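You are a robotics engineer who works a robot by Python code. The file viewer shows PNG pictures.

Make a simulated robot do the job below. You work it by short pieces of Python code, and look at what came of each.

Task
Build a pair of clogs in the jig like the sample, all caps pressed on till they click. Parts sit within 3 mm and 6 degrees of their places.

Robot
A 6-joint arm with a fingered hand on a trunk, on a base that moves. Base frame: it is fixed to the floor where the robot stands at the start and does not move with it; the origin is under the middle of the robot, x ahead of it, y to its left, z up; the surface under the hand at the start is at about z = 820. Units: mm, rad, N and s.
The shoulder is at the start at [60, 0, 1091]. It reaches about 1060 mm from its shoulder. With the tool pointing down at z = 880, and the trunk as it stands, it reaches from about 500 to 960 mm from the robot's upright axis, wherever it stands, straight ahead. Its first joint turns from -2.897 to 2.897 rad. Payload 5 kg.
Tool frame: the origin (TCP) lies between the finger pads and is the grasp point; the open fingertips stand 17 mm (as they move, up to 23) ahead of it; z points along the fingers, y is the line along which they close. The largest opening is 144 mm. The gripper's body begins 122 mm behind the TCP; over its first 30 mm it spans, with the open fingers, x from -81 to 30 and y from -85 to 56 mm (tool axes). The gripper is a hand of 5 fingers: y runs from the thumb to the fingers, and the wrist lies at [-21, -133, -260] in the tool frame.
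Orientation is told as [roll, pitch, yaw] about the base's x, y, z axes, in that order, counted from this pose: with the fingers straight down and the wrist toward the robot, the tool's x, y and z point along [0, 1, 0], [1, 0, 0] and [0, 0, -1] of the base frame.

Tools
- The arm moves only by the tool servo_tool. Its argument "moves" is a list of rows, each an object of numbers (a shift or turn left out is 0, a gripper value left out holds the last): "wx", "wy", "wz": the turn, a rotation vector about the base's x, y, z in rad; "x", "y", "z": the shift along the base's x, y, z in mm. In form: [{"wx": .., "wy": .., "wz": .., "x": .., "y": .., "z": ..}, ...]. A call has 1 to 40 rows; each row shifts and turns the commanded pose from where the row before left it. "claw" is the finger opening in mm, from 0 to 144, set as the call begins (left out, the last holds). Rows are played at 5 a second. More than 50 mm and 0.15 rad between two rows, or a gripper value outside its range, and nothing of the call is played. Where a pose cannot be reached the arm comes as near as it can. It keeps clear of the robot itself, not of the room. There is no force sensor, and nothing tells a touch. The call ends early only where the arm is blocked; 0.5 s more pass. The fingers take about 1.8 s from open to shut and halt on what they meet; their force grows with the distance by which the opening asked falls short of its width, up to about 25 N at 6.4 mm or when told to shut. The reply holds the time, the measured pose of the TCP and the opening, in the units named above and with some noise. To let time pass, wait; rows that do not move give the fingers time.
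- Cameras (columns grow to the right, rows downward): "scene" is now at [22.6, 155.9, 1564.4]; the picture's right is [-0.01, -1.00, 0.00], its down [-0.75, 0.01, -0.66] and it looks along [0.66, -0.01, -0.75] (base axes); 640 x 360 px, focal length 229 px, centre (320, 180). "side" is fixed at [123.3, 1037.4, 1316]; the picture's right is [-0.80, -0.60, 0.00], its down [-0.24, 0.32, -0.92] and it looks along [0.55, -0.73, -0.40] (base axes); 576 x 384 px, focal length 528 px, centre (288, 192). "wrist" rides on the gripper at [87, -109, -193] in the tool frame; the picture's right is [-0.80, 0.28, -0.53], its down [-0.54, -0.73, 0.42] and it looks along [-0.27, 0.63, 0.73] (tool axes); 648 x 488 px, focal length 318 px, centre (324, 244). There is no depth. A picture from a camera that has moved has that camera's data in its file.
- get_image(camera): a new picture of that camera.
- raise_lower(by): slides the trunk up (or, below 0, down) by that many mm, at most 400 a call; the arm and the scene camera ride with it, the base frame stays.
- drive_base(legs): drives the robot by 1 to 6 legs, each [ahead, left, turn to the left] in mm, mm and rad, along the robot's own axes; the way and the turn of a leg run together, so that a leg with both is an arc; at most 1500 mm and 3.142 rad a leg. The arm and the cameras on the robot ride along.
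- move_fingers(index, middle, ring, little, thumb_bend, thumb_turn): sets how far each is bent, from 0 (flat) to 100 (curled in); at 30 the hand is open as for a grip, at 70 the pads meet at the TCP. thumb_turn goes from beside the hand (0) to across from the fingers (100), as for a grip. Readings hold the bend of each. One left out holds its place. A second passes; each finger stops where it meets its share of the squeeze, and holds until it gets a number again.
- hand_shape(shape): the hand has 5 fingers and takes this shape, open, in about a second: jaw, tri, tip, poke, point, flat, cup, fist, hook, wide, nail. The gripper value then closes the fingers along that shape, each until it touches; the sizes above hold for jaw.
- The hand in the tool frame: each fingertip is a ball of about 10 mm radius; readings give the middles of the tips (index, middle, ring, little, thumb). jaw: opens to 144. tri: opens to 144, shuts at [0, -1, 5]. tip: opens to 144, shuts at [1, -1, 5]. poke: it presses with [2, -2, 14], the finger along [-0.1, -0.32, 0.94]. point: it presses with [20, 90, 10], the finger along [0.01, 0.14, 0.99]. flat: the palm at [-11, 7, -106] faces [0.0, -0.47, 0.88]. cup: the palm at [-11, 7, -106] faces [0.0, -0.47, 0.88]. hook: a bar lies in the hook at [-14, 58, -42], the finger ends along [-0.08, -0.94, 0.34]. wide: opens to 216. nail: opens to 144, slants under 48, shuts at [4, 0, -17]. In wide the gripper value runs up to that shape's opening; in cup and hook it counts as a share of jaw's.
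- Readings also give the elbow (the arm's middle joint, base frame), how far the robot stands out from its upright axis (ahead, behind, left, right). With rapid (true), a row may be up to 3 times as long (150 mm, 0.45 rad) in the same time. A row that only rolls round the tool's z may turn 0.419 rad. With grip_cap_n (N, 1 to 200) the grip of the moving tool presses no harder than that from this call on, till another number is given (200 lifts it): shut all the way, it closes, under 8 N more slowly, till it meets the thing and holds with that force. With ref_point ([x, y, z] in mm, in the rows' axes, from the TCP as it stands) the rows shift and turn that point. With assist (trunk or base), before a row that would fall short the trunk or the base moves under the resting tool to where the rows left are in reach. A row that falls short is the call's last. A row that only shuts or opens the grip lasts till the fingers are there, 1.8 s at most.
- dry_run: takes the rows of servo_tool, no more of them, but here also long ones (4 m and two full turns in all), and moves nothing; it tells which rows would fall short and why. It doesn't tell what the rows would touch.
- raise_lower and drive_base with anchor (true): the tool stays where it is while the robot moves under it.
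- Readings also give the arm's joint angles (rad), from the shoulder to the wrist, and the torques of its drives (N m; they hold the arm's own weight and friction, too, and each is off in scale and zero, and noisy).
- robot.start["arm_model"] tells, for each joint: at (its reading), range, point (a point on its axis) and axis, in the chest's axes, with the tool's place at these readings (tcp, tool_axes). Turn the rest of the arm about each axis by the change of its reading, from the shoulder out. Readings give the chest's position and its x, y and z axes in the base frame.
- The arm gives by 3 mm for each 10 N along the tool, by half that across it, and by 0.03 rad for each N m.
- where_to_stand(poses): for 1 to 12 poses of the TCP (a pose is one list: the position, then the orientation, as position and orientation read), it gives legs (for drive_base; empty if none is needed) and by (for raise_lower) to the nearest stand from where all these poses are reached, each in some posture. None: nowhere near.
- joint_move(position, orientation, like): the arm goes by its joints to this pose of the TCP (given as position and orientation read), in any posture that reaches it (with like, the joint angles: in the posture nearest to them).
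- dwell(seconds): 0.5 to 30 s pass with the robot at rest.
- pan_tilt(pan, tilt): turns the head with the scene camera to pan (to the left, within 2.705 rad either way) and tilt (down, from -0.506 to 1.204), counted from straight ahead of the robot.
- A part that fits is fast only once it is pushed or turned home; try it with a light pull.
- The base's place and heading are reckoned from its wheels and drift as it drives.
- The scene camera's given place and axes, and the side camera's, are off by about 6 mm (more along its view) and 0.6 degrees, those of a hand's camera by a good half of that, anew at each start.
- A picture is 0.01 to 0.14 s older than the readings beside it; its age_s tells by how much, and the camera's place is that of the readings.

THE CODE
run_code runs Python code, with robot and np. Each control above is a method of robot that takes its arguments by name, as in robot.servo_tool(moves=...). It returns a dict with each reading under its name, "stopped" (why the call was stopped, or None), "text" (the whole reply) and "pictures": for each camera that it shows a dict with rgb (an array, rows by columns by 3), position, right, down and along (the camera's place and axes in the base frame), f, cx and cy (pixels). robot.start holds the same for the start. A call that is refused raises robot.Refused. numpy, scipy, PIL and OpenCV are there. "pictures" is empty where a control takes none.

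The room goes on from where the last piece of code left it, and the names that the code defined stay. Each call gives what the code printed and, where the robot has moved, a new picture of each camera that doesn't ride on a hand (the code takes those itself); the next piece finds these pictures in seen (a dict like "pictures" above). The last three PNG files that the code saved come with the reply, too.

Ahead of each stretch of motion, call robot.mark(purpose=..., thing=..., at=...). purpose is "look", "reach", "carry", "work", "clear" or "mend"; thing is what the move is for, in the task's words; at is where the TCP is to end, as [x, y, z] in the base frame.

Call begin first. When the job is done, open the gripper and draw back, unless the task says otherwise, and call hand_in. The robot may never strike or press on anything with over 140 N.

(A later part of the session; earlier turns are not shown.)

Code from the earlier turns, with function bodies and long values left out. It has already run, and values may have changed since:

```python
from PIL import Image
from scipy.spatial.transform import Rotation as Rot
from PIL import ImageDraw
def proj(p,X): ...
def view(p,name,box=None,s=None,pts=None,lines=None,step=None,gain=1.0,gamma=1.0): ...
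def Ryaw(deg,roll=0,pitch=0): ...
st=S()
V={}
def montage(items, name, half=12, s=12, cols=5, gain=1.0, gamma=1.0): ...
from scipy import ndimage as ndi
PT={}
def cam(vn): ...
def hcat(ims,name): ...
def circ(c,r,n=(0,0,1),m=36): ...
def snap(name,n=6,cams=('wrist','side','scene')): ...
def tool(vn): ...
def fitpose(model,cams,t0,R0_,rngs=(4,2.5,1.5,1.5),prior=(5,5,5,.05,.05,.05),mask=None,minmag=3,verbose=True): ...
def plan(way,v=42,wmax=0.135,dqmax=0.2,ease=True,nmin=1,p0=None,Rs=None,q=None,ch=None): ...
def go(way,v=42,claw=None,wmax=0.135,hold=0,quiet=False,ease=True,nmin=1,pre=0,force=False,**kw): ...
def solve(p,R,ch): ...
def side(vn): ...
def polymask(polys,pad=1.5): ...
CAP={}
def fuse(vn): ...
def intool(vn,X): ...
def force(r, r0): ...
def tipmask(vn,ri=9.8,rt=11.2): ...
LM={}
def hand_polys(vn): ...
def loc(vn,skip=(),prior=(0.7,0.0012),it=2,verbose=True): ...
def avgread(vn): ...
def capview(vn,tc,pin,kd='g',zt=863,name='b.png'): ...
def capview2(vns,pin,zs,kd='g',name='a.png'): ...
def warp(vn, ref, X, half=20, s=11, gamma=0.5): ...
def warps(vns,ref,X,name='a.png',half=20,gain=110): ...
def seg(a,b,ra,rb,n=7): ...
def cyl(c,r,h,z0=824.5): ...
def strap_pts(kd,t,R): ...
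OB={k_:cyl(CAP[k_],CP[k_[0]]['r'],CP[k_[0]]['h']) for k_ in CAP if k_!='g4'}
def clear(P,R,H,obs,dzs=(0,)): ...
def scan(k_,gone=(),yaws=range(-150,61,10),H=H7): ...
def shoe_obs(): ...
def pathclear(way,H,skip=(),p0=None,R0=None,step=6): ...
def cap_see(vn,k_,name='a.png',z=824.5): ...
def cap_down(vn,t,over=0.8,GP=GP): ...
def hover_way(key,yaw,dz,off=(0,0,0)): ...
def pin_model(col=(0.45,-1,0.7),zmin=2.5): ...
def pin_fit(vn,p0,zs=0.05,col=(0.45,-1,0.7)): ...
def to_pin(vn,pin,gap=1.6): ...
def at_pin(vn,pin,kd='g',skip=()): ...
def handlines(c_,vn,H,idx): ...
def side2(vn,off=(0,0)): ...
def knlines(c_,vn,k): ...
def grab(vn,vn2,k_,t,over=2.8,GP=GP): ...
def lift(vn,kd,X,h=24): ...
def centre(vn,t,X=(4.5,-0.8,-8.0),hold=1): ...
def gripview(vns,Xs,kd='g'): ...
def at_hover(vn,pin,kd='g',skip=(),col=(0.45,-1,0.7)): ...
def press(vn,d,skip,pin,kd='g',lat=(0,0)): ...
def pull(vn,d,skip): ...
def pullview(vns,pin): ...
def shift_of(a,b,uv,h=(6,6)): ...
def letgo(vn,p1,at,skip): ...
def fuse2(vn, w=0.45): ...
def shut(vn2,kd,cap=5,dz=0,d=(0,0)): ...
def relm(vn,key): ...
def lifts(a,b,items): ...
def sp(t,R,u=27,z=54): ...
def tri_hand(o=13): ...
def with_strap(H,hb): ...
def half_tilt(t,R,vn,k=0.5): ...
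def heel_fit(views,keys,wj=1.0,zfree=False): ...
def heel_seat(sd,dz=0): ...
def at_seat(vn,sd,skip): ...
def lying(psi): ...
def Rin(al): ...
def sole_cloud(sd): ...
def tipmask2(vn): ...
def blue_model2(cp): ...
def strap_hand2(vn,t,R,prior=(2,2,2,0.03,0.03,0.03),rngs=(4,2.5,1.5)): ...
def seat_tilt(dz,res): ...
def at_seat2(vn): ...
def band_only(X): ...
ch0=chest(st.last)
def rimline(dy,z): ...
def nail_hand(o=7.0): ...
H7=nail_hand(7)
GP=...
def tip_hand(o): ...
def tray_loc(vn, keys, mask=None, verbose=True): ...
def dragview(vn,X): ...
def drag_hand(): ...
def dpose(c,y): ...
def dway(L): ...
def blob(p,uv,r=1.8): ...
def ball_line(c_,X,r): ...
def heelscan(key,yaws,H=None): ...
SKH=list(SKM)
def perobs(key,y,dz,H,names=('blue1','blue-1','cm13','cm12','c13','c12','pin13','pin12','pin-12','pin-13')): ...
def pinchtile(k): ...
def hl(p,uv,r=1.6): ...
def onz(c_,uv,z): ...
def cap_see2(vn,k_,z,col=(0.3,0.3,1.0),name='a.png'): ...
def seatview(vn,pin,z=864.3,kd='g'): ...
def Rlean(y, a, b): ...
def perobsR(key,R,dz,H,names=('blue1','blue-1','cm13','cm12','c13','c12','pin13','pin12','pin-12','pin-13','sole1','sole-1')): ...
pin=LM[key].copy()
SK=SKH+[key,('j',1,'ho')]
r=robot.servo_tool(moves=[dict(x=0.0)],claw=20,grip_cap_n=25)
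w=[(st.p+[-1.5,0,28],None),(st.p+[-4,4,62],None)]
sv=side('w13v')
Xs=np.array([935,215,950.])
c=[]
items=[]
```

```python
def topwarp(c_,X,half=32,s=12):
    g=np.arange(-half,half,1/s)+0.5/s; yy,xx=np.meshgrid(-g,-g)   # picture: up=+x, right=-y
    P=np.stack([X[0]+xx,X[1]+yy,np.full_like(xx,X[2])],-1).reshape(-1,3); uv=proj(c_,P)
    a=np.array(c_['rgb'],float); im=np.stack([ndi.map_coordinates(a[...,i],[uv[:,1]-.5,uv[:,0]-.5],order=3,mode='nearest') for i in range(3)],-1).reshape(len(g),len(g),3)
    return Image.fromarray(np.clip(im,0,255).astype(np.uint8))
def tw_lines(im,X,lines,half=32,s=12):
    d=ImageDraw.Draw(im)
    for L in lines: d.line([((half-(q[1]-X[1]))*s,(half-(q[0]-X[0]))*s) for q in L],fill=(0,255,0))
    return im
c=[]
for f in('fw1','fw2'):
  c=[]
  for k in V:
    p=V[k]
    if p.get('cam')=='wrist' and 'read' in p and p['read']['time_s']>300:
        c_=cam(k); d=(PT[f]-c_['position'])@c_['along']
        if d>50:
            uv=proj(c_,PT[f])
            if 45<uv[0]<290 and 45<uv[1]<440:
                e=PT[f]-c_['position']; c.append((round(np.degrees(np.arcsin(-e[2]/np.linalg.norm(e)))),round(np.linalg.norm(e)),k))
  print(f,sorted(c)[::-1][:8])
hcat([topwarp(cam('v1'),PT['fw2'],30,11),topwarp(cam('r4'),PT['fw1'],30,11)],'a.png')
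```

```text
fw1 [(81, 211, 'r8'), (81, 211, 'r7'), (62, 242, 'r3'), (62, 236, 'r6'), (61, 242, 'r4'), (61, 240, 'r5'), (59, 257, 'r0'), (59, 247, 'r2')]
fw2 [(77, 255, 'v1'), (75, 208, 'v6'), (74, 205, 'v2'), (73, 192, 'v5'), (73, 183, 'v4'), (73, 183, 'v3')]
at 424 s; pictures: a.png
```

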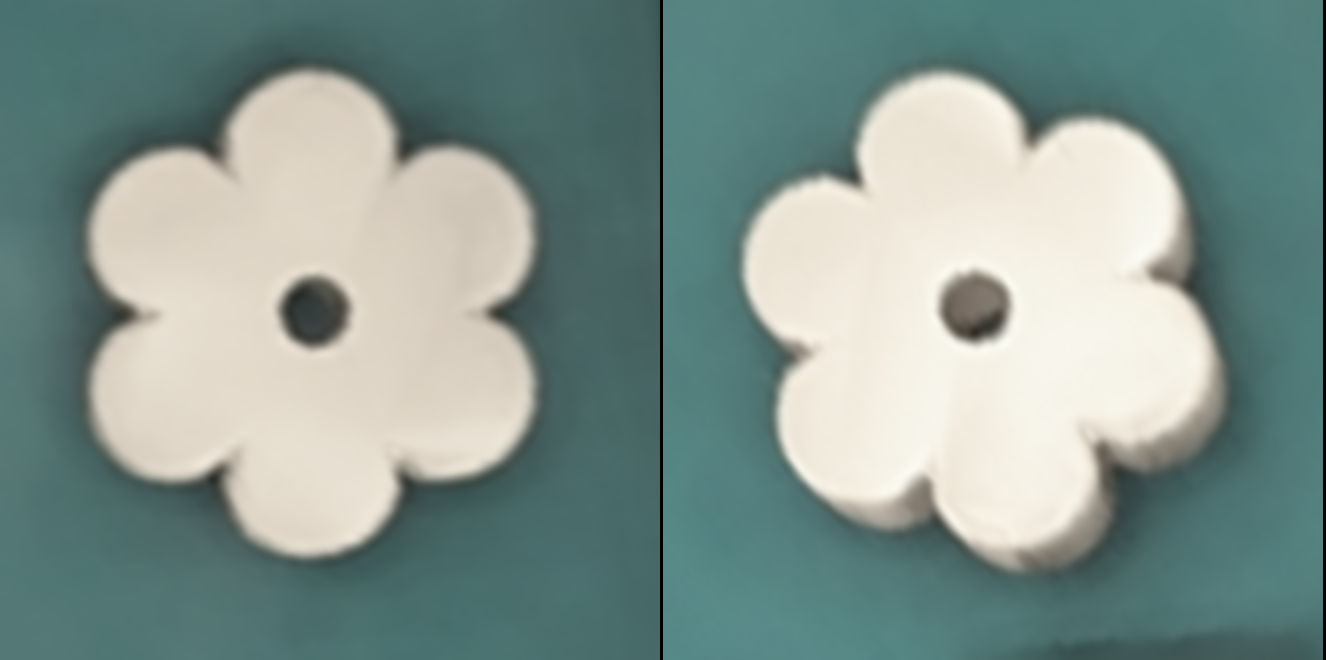

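```python
FL=dict(a=14.3,b=7.8,h=7.2,rh=3.15)
def fl_model(col=(-1,-0.3,-0.3),hole=True,span=60):
    def m(cp):
        out=[]
        for i in range(6):
            th=np.radians(60*i); c=FL['a']*np.array([np.cos(th),np.sin(th),0])
            for ph in np.radians(np.linspace(-span,span,9)):
                n=np.array([np.cos(th+ph),np.sin(th+ph),0]); X=c+FL['b']*n; tg=np.array([-n[1],n[0],0]); v=cp-X; s=n@v/np.linalg.norm(v[:2])
                if abs(s)<0.15: continue
                out.append((X+[0,0,0 if s>0 else FL['h']],n,tg,col,1.0))
        if hole:
            for ph in np.radians(np.arange(0,360,30)):
                n=-np.array([np.cos(ph),np.sin(ph),0]); out.append((-n*FL['rh']+[0,0,FL['h']],n,np.array([-n[1],n[0],0]),(-1,-1,-1),0.7))
        return out
    return m
def fl_outline(t,R,z=None):
    L=[]
    for i in range(6):
        th=np.radians(60*i); c=FL['a']*np.array([np.cos(th),np.sin(th),0])
        for ph in np.radians(np.linspace(-96,96,17)): L.append(c+FL['b']*np.array([np.cos(th+ph),np.sin(th+ph),0])+[0,0,FL['h'] if z is None else z])
    L.append(L[0]); return np.array(L)@R.T+t
def fl_lines(c_,t,R): return [proj(c_,fl_outline(t,R)),proj(c_,fl_outline(t,R,0)),proj(c_,circ([0,0,FL['h']],FL['rh'],m=25)@R.T+t)]
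def Rz(d): return Rot.from_euler('z',d,degrees=True).as_matrix()
FP={}
for f,vs,y0 in(('fw2',['v1','v6'],0),('fw1',['r4','r8'],8)):
    for v_ in vs:
        t,R=fitpose(fl_model(),[cam(v_)],np.r_[PT[f][:2]+[1.5,1.5],824.5],Rz(y0),prior=(5,5,0.05,1e-4,1e-4,0.2),minmag=4)
    t,R=fitpose(fl_model(),[cam(v_) for v_ in vs],t,R,prior=(5,5,0.05,1e-4,1e-4,0.2),minmag=4); FP[f]=(t,R)
ims=[]
for f,v_ in(('fw2','v1'),('fw1','r4')):
    c_=cam(v_); uv=proj(c_,FP[f][0]); ims.append(view(c_,None,(uv[0]-48,uv[1]-48,uv[0]+48,uv[1]+48),7,lines=fl_lines(c_,*FP[f])))
hcat(ims,'a.png')
vs=['g7','g5','o4','p2','a1','a0','r7']
best=[]
for y0 in(0,15,30,45):
    t,R=fitpose(fl_model((-0.2,-0.7,-1),hole=False),[cam(v_) for v_ in vs],np.array([938,215,941.]),Rz(y0),rngs=(5,4,2.5,1.5,1.5),prior=(8,8,8,1e-4,1e-4,0.4),minmag=4); best.append((t,R))
```

```text
fit [682.11 339.36 824.5 ] rpy [0.   0.   0.42] n 59 med px 0.21 sd [0.06 0.08 0.03 0.   0.   0.32]
fit [681.69 340.12 824.49] rpy [0.  0.  0.5] n 56 med px 0.33 sd [0.08 0.08 0.03 0.   0.   0.33]
fit [682.13 339.45 824.49] rpy [0.   0.   0.47] n 112 med px 0.33 sd [0.05 0.06 0.03 0.   0.   0.3 ]
fit [788.67 476.68 824.49] rpy [-0.    0.   12.75] n 58 med px 0.4 sd [0.08 0.1  0.03 0.   0.   0.44]
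fit [788.22 476.87 824.49] rpy [-0.   -0.   12.71] n 61 med px 0.25 sd [0.06 0.04 0.03 0.   0.   0.22]
fit [788.45 476.89 823.88] rpy [-0.    0.   12.76] n 120 med px 0.27 sd [0.05 0.04 0.15 0.   0.   0.19]
fit [944.19 211.75 942.97] rpy [0.  0.  3.8] n 282 med px 0.26 sd [0.14 0.09 0.06 0.   0.   0.45]
fit [944.19 211.75 942.97] rpy [0.   0.   3.81] n 282 med px 0.26 sd [0.14 0.09 0.06 0.   0.   0.45]
fit [944.19 211.75 942.97] rpy [0.   0.   3.81] n 282 med px 0.26 sd [0.14 0.09 0.06 0.   0.   0.45]
fit [944.19 211.75 942.97] rpy [ 0.    0.   63.79] n 282 med px 0.26 sd [0.14 0.09 0.06 0.   0.   0.45]
at 424 s; pictures: a.png
```

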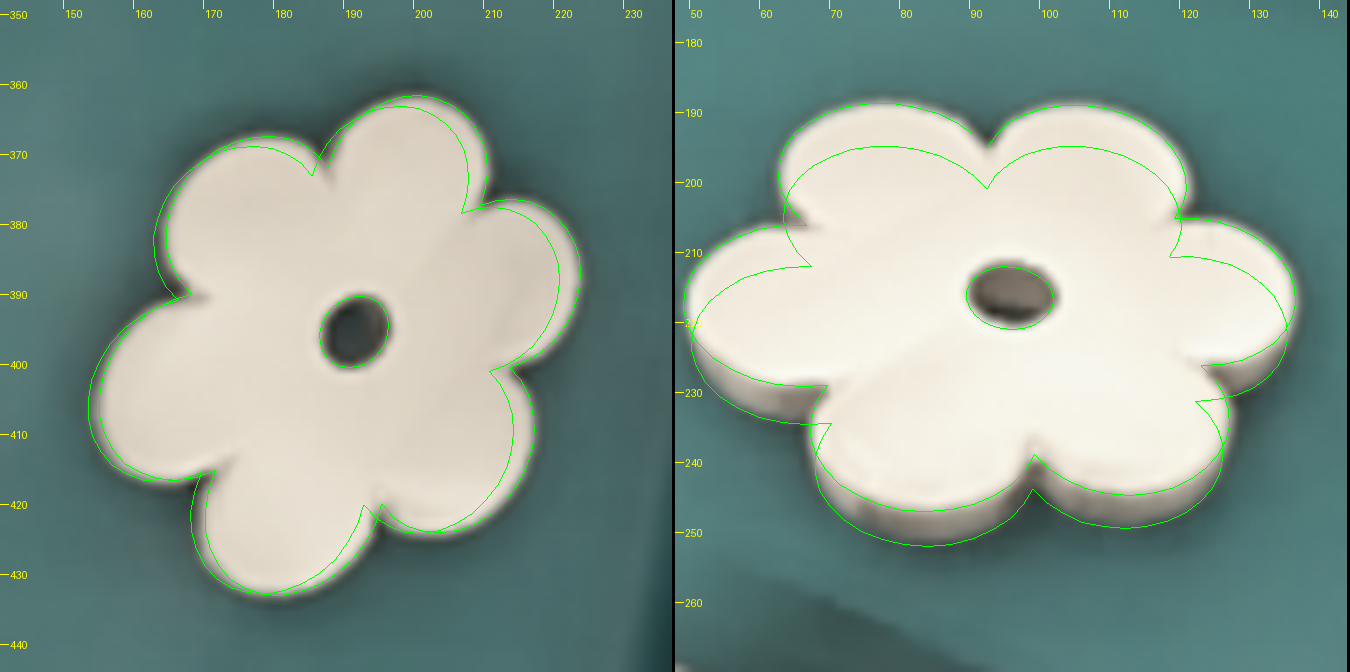

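```python
for s in(1,-1): d=LM[('p',s,0)]-LM[('p',s,1)]; print(s,np.degrees(np.arctan2(d[1],d[0])),LM[('p',s,0)],LM[('p',s,1)],LM[('t',s)])
H19=nail_hand(19); H13=nail_hand(13)
for f in('fw1','fw2'):
    CAP[f]=np.r_[FP[f][0][:2],824.5]; OB[f]=np.vstack([fl_outline(CAP[f],FP[f][1]),fl_outline(CAP[f],FP[f][1],3.5),cyl(CAP[f],12,7.2)])
scan('fw2',(),range(-100,61,5),H=H19); scan('fw1',(),range(-120,61,5),H=H19)
scan('g6',(),range(-40,-10,2))
for s in(1,-1):
    for y in(-115.5,-55.5,4.5):
        R=Ryaw(y); P=np.r_[LM[('t',s)][:2],895.4]-R@GP
        print(s,y,{n:round(float(clear(P,R,H19,{n:OB[n]})[0]),1) for n in OB if clear(P,R,H19,{n:OB[n]})[0]<15},solve(P,R,ch0))
```

```text
1 96.64931372632763 [668.09 227.63 870.91] [676.6 154.6 870.9] [699.24 192.9  910.7 ]
-1 95.27523922203224 [680.6   93.73 870.94] [687.36  20.62 870.96] [709.83  59.8  910.7 ]
fw2  -30:0rim(m0.5,q6 0.6) -25:4rim(m0.5,q6 0.6) -20:6g6(m0.5,q6 0.5) -15:2g6(m0.5,q6 0.4) 15:1g6(m0.5,q6 0.4) 20:5g6(m0.5,q6 0.4) 25:8rim(m0.5,q6 0.5) 30:4rim(m0.6,q6 0.6) 35:1rim(m0.6,q6 0.7)
fw1  -65:0w2(m1.2,q6 1.5) -60:2w2(m1.3,q6 1.4) -55:4fp1(m1.2,q6 1.3) -50:4fp1(m1.2,q6 1.2) -45:5fp1(m1.1,q6 1.1) -40:7w2(m1.1,q6 1.1) -35:4w2(m1.0,q6 1.0) -30:2w2(m1.0,q6 0.9) -25:2w2(m1.0,q6 0.8) -20:1w2(m0.9,q6 0.7) -15:1w2(m0.9,q6 0.7) 50:1w2(m1.1,q6 0.8) 55:5w2(m1.1,q6 0.9) 60:9w2(m1.2,q6 1.0)
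g6  -38:0rim(m0.7,q6 0.8) -36:1rim(m0.7,q6 0.8) -34:2rim(m0.7,q6 0.7) -32:2rim(m0.7,q6 0.7) -30:2fw2(m0.7,q6 0.7) -28:1fw2(m0.7,q6 0.6) -26:1fw2(m0.7,q6 0.6) -24:0fw2(m0.7,q6 0.6) -22:0fw2(m0.7,q6 0.5)
1 -115.5 {'red1': 6.7, 'blue1': 13.7} (array([-0.04,  0.54,  1.37, -1.18,  1.91,  1.54]), np.float64(0.9499711466462948))
1 -55.5 {'red1': 6.8} (array([ 0.02,  0.19,  1.87, -0.99,  0.96,  1.13]), np.float64(0.6993051319839227))
1 4.5 {'red1': 11.8, 'blue1': -9.9} (array([ 0.3 ,  0.16,  1.91,  0.32,  0.6 , -0.88]), np.float64(0.659948455237428))
-1 -115.5 {'red-1': 6.7} (array([ 0.17,  0.6 ,  1.27, -1.18,  1.79,  1.41]), np.float64(1.0678129567222845))
-1 -55.5 {'red-1': 6.5, 'blue-1': 14.0} (array([ 0.28,  0.27,  1.76, -0.85,  0.8 ,  0.89]), np.float64(0.8052447253111263))
-1 4.5 {'red-1': 11.8, 'blue-1': -9.2} (array([ 0.53,  0.33,  1.68,  0.39,  0.78, -1.2 ]), np.float64(0.8822338266062768))
at 424 s; pictures: none, as the robot has not moved
```

```python
GF=np.array([4.2,-1.0,-8.0])
Rg=Ryaw(-27); Pg=CAP['fw2']-Rg@GF; print(Pg)
offt=np.array([-0.3,-0.8,3.0])
w=[(st.p+[12,40,0],Ryaw(-76)),(np.r_[Pg[:2]+[-5,-20],915],Ryaw(-31)),(np.r_[Pg[:2],885]+offt,Rg),(Pg+offt+[0,0,24],Rg)]
print(pathclear(w,H19),plan(w,[30,40,24,12])[3])
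robot.mark(purpose='reach',thing='white flower',at=list(map(float,Pg)))
go(w,v=[30,40,24,12],hold=1,claw=46,grip_cap_n=25)
snap('x1'); fuse2('x1',0.2); print(V['x1']['read']['fingertips'])
def fl_see(vn,t0,R0_,zs=0.05,tilt=1e-4,col=(-1,-0.3,-0.3),name='a.png',hole=True):
    c_=cam(vn); hm=polymask(hand_polys(vn),2); tm=tipmask(vn,11.5,13)
    t,R=fitpose(fl_model(col,hole),[c_],t0,R0_,mask=lambda ci,a:hm(ci,a) or tm(ci,a),rngs=(4,2.5,1.5,1.5),prior=(4,4,zs,tilt,tilt,0.15),minmag=4)
    uv=proj(c_,t+[0,0,4]); a=view(c_,None,(uv[0]-48,uv[1]-48,uv[0]+48,uv[1]+48),7,gamma=0.9,lines=fl_lines(c_,t,R)); b=view(c_,None,(200,170,460,430),2.5,gamma=0.8); hcat([a,b],name)
    T_,R_=tool(vn); print('flower in tool',intool(vn,t),'valley - hand yaw',(np.degrees(np.arctan2(R[1,0],R[0,0])-np.arctan2(R_[1,1],R_[0,1]))+30+30)%60-30,'tool',T_,'cmd',st.p); return t,R
t,R=fl_see('x1',CAP['fw2'],FP['fw2'][1])
```

```text
[681.12 335.25 816.5 ]
[(np.float64(27.0), 'blue1'), (np.float64(20.5), 'blue1'), (np.float64(61.5), 'rim'), (np.float64(21.1), 'fw2')] {'n': 14, 'err': np.float64(0.0), 'q6': np.float64(0.64), 'marg': np.float64(0.51), 'q': array([-0.18,  0.13,  2.06, -0.94,  0.64,  1.07])}
t 427.3 pos [679.0, 336.6, 839.7] rpy [ -0.34   0.17 -27.16] err [-1.8  2.1 -3.8] open 42.8 stopped None
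[[1.4, 32.7, -15.8], [-12.4, -4.9, -67.3], [-35.0, -9.4, -78.7], [-51.8, -12.5, -87.7], [2.0, -34.3, -18.4]]
fit [681.66 338.81 824.5 ] rpy [0.  0.  0.6] n 45 med px 0.14 sd [0.1  0.1  0.03 0.   0.   0.45]
flower in tool [ 3.86  0.58 15.04] valley - hand yaw -2.1106486878931463 tool [679.45 335.71 839.57] cmd [680.82 334.45 843.5 ]
at 427 s; pictures: scene, side, a.png
```

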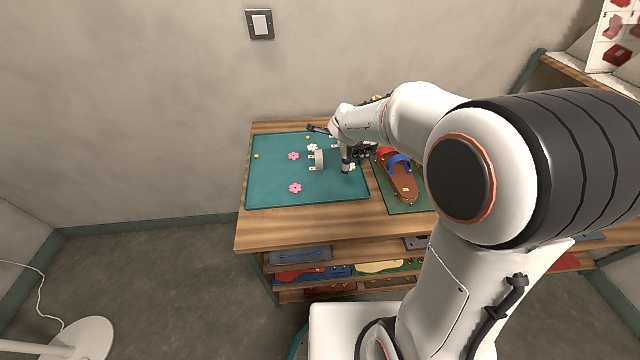

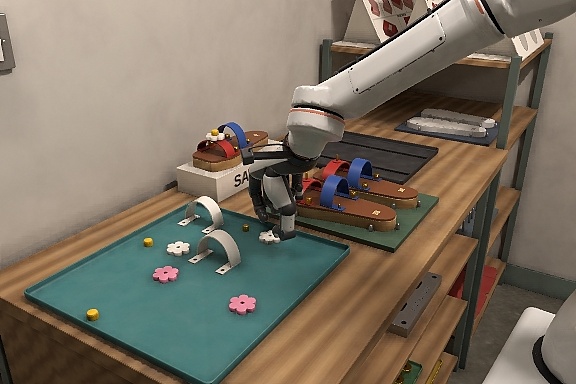

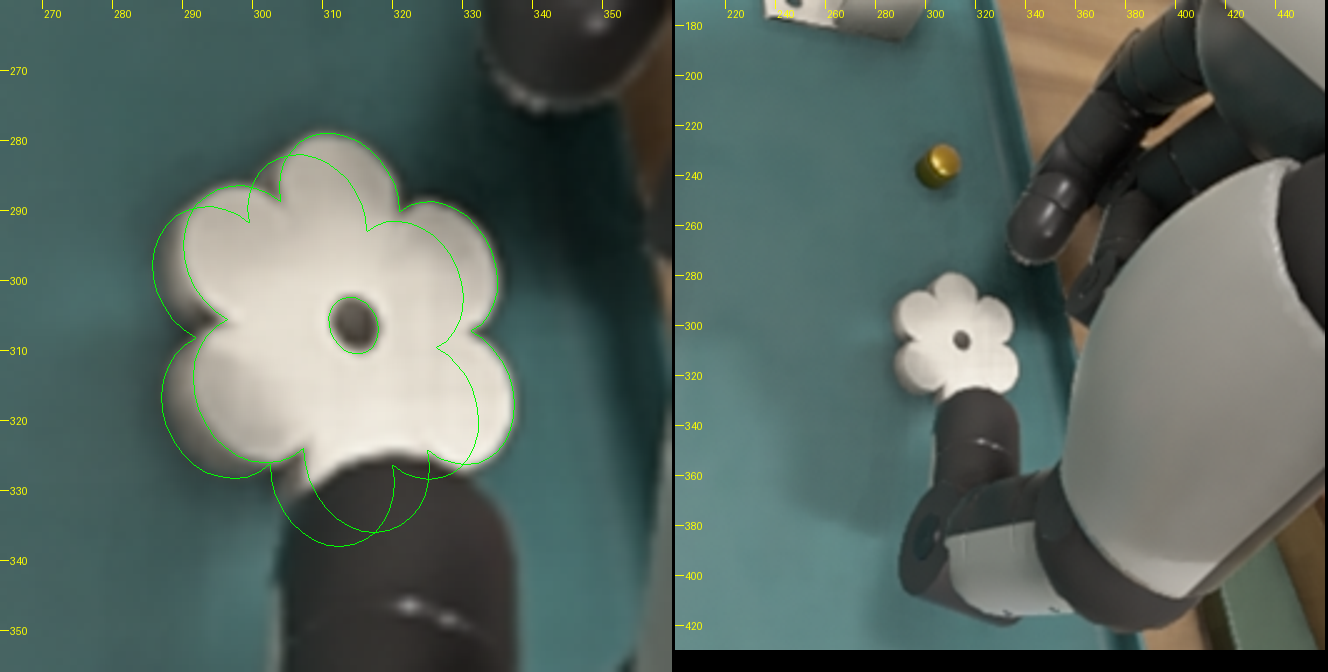

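```python
r0=st.last
centre('x1',t,X=(2.8,-1.0,-8.3))
snap('x2'); fuse('x2'); print(V['x2']['read']['fingertips'], force(V['x2']['read'],r0))
t,R=fl_see('x2',t,R)
```

```text
t 428.8 pos [683.2, 336.8, 818.7] rpy [ -0.29  -0.34 -27.04] err [ 0.6  2.2 -1.4] open 44.0 stopped None
force (array([2.9 , 1.13, 1.09]), 2.892653088748104)
[[1.4, 32.7, -15.8], [-12.4, -4.9, -67.3], [-35.0, -9.4, -78.7], [-51.8, -12.5, -87.7], [2.0, -34.3, -18.4]] (array([2.9 , 1.13, 1.09]), 2.892653088748104)
fit [682.58 339.48 824.5 ] rpy [0.   0.   0.19] n 37 med px 0.14 sd [0.08 0.1  0.03 0.   0.   0.43]
flower in tool [ 2.48 -0.92 -6.38] valley - hand yaw -2.6666971334242504 tool [682.28 336.79 818.14] cmd [682.58 334.56 820.15]
at 429 s; pictures: scene, side, a.png
```

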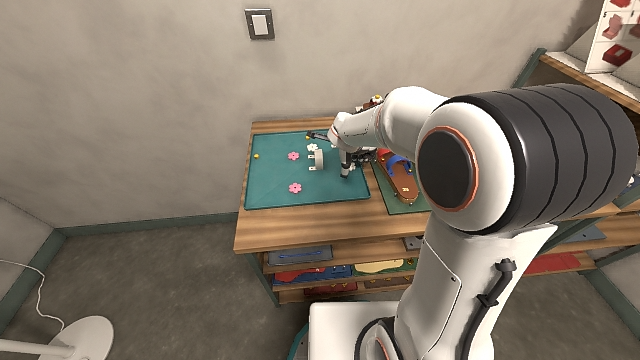

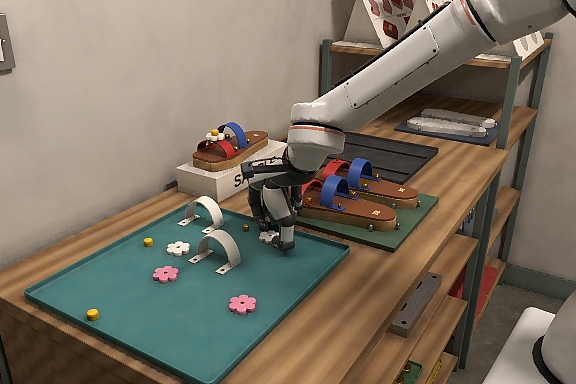

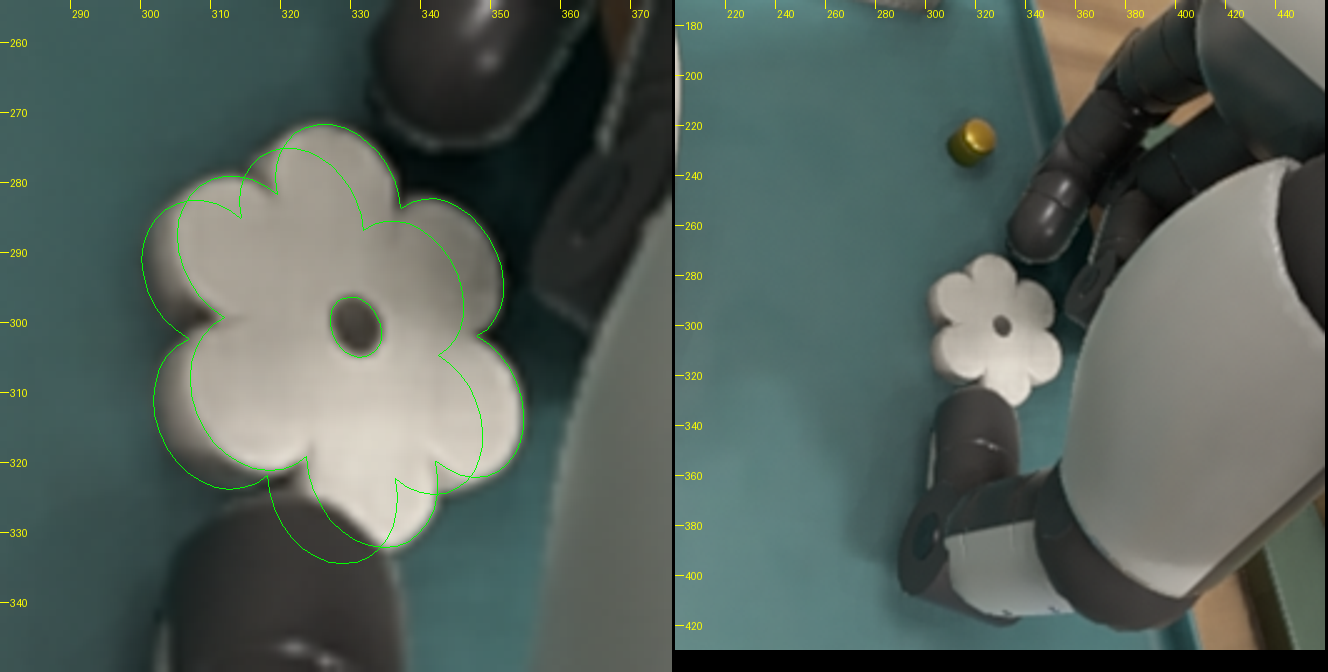

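```python
r=go([(st.p+[0,0,-0.9],None)],claw=0,grip_cap_n=5,hold=4)
snap('x3'); fuse('x3'); print(V['x3']['read']['fingertips'],force(V['x3']['read'],r0))
t3,R3=fl_see('x3',t,R)
```

```text
t 430.4 pos [681.4, 336.0, 817.5] rpy [ -0.34  -0.23 -27.1 ] err [-1.2  1.4 -1.7] open 38.5 stopped None
[[2.4, 28.5, -17.1], [-11.8, -4.4, -80.3], [-35.0, -9.5, -89.4], [-51.6, -8.8, -98.1], [3.2, -29.0, -18.0]] (array([ 5.21,  0.32, -0.07]), 3.0003328503481463)
fit [683.73 338.19 824.49] rpy [ 0.    0.   -0.99] n 27 med px 0.22 sd [0.11 0.17 0.03 0.   0.   0.59]
flower in tool [ 3.4   0.47 -7.88] valley - hand yaw -3.82264523836956 tool [681.77 335.33 816.63] cmd [682.58 334.56 819.25]
at 430 s; pictures: scene, side, a.png
```

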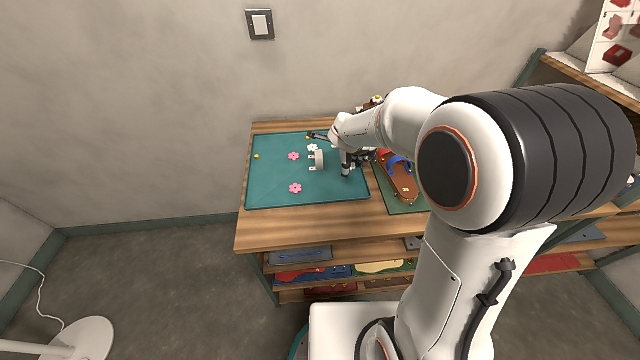

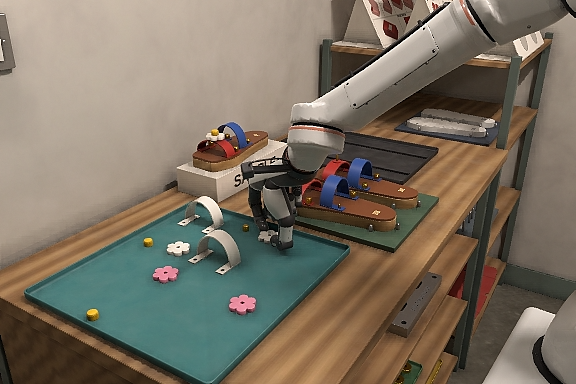

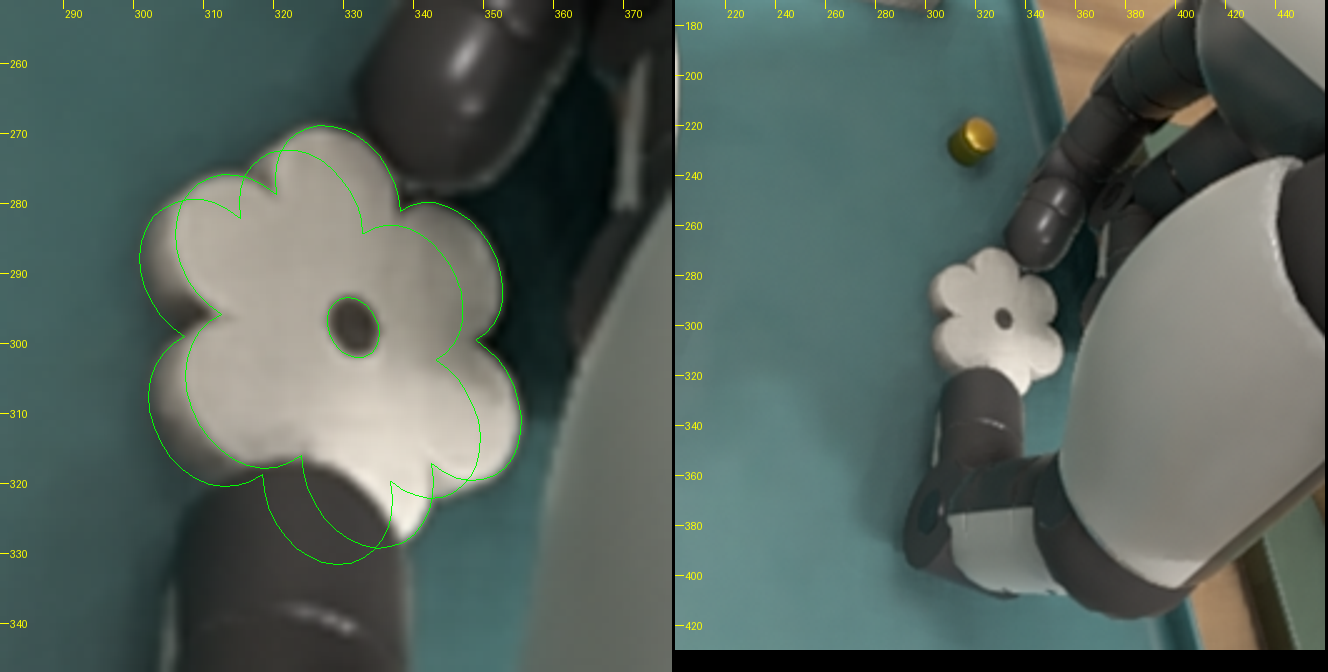

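```python
robot.mark(purpose='carry',thing='white flower',at=[706,60,888])
r=go([(st.p+[0,0,1.0],None)],v=1.0,ease=False,hold=2); snap('x4'); fuse('x4'); print(V['x4']['read']['fingertips'],force(V['x4']['read'],r0))
t4,R4=fl_see('x4',t3,R3,name='b.png')
r=go([(st.p+[0,0,8],None)],v=2.7,ease=False); snap('x5'); fuse('x5'); print(V['x5']['read']['fingertips'],force(V['x5']['read'],r0))
T_,R_=tool('x5'); t5,R5=fl_see('x5',T_+R_@intool('x3',t3),R4,zs=2,tilt=0.1)
```

```text
t 431.1 pos [681.2, 335.8, 817.7] rpy [ -0.46  -0.23 -27.1 ] err [-1.4  1.2 -2.5] open 38.0 stopped None
[[2.4, 28.5, -17.1], [-12.5, -4.7, -80.3], [-36.2, -8.2, -90.6], [-51.6, -8.8, -98.1], [3.2, -29.0, -18.0]] (array([2.78, 0.54, 0.89]), 2.5748641874944274)
fit [683.49 338.03 824.49] rpy [ 0.    0.   -2.17] n 23 med px 0.16 sd [0.13 0.15 0.03 0.   0.   0.97]
flower in tool [ 3.47  0.42 -7.66] valley - hand yaw -5.034153824025552 tool [681.53 335.09 816.85] cmd [682.58 334.56 820.25]
t 432.2 pos [681.2, 335.9, 824.4] rpy [ -0.46  -0.11 -27.1 ] err [-1.4  1.3 -3.8] open 34.9 stopped None
[[3.0, 27.6, -15.8], [-12.2, -4.1, -80.6], [-35.7, -7.5, -90.1], [-51.6, -8.8, -98.1], [3.2, -27.5, -18.1]] (array([ 2.83,  0.92, -2.45]), -0.715209429855684)
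fit [682.96 338.44 831.39] rpy [ 3.79  5.54 -6.85] n 15 med px 0.11 sd [0.34 0.59 0.96 2.02 1.51 0.65]
flower in tool [ 3.7   0.38 -7.85] valley - hand yaw -9.70363102141178 tool [680.91 335.27 823.56] cmd [682.58 334.56 828.25]
at 432 s; pictures: scene, side, b.png, a.png
```

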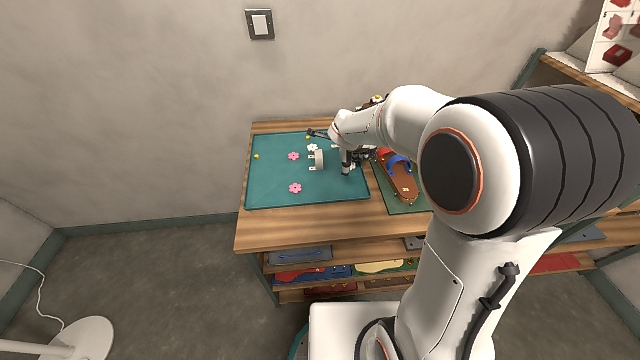

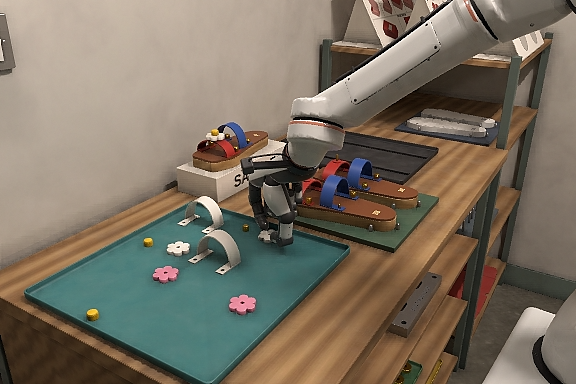

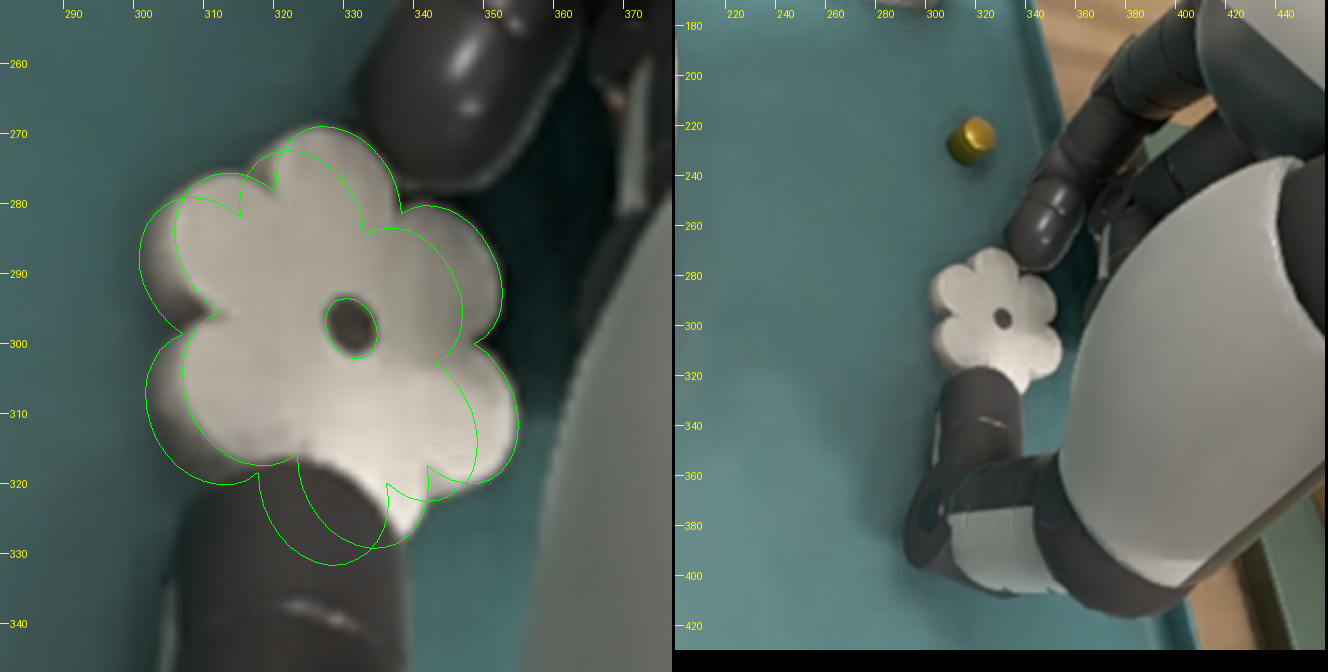

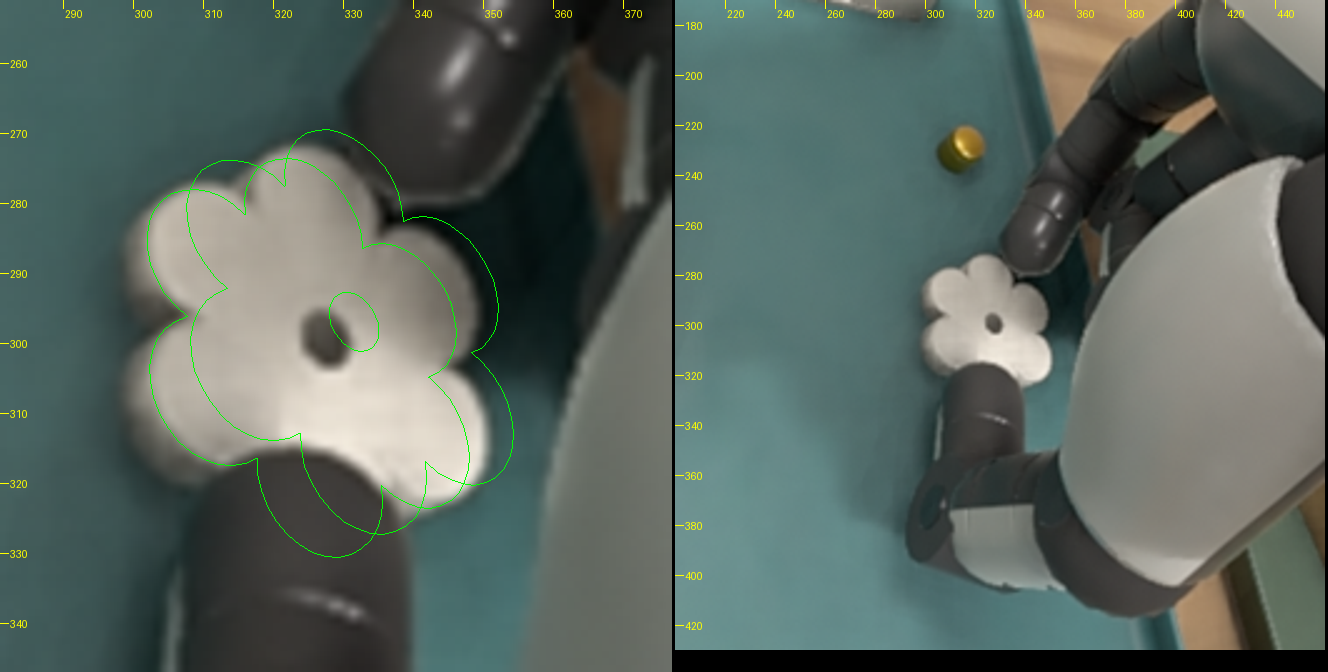

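```python
t5,R5=fl_see('x5',t4+[0,0,1],Rz(-5),zs=2,tilt=0.1)
ims=[]
for v_ in('x2','x3','x4','x5'):
    sv=side2(v_,(0.9,0)); uv=proj(sv,t4); ims.append(view(sv,None,(uv[0]-14,uv[1]-20,uv[0]+26,uv[1]+14),9,gamma=0.8))
hcat(ims,'b.png')
```

```text
fit [683.39 337.01 824.92] rpy [ 0.04  3.04 -5.14] n 29 med px 0.04 sd [0.46 0.74 1.08 0.74 1.22 0.58]
flower in tool [ 2.67  1.41 -1.38] valley - hand yaw -7.998806577333937 tool [680.91 335.27 823.56] cmd [682.58 334.56 828.25]
at 432 s; pictures: a.png, b.png
```

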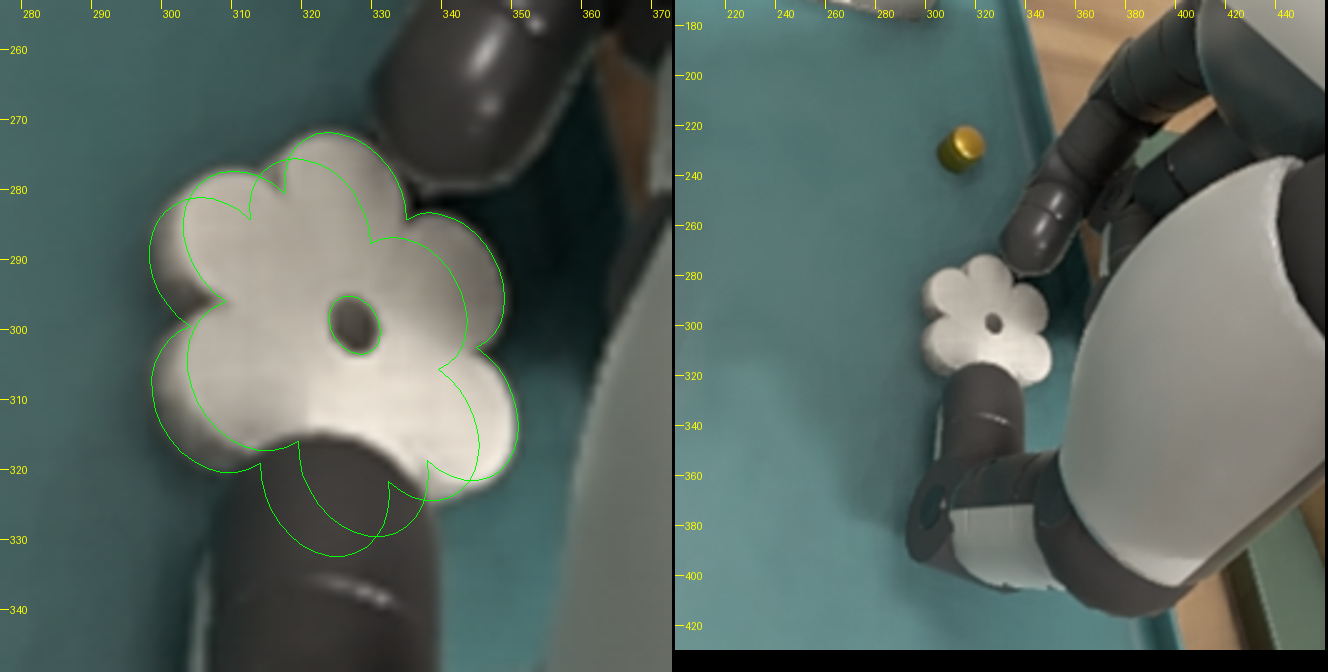

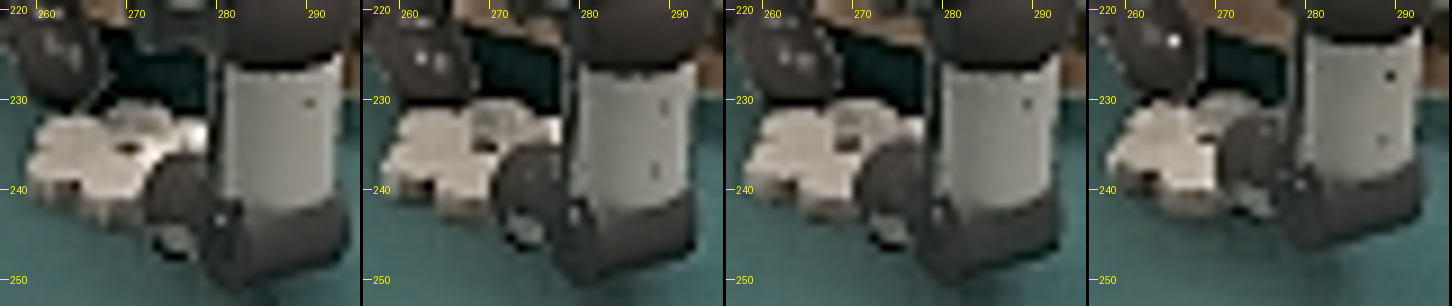

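```python
r=go([(st.p+[0,0,-4.3],None)],v=1.5,ease=False,hold=1); snap('x6'); fuse('x6'); print(V['x6']['read']['fingertips'],force(V['x6']['read'],r0))
t6,R6=fl_see('x6',np.r_[t5[:2],824.5],Rz(-5),name='b.png')
r=go([(st.p+[0,0,5],None)],v=0.85,ease=False); snap('x7'); fuse('x7'); print(V['x7']['read']['fingertips'],force(V['x7']['read'],r0))
t7_,R7=fl_see('x7',t6+[0,0,3],R6,zs=2,tilt=0.1)
hcat([view(cam(v_),None,(290,255,365,340),6,gamma=0.9) for v_ in('x5','x6','x7')],'c.png')
```

```text
t 433.4 pos [681.0, 335.9, 821.9] rpy [ -0.46  -0.23 -27.1 ] err [-1.6  1.3 -2. ] open 34.6 stopped None
[[3.0, 27.6, -15.8], [-12.4, -3.4, -79.7], [-36.3, -7.5, -90.7], [-51.6, -8.8, -98.1], [3.2, -27.5, -18.1]] (array([3.58, 0.17, 1.11]), 3.1917738666770137)
fit [682.24 338.75 824.5 ] rpy [ 0.    0.   -5.28] n 27 med px 0.16 sd [0.11 0.13 0.03 0.   0.   0.61]
flower in tool [ 3.49  0.15 -3.19] valley - hand yaw -8.014179916123993 tool [680.52 335.68 821.33] cmd [682.58 334.56 823.95]
t 435.1 pos [683.3, 334.9, 824.6] rpy [ -0.46  -0.11 -27.1 ] err [ 0.7  0.3 -4.3] open 34.5 stopped None
[[3.0, 27.6, -15.8], [-11.7, -3.7, -81.2], [-35.1, -7.4, -90.5], [-51.6, -8.8, -98.1], [3.2, -27.5, -18.1]] (array([ 3.79, -0.69, -2.82]), -0.7215588883781481)
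fit [684.2  336.35 825.71] rpy [ 0.17  1.77 -5.28] n 30 med px 0.05 sd [0.55 0.9  1.31 0.77 1.37 0.55]
flower in tool [ 2.67  1.26 -1.62] valley - hand yaw -7.938173927843891 tool [681.85 334.54 824.11] cmd [682.58 334.56 828.95]
at 435 s; pictures: scene, side, b.png, a.png, c.png
```

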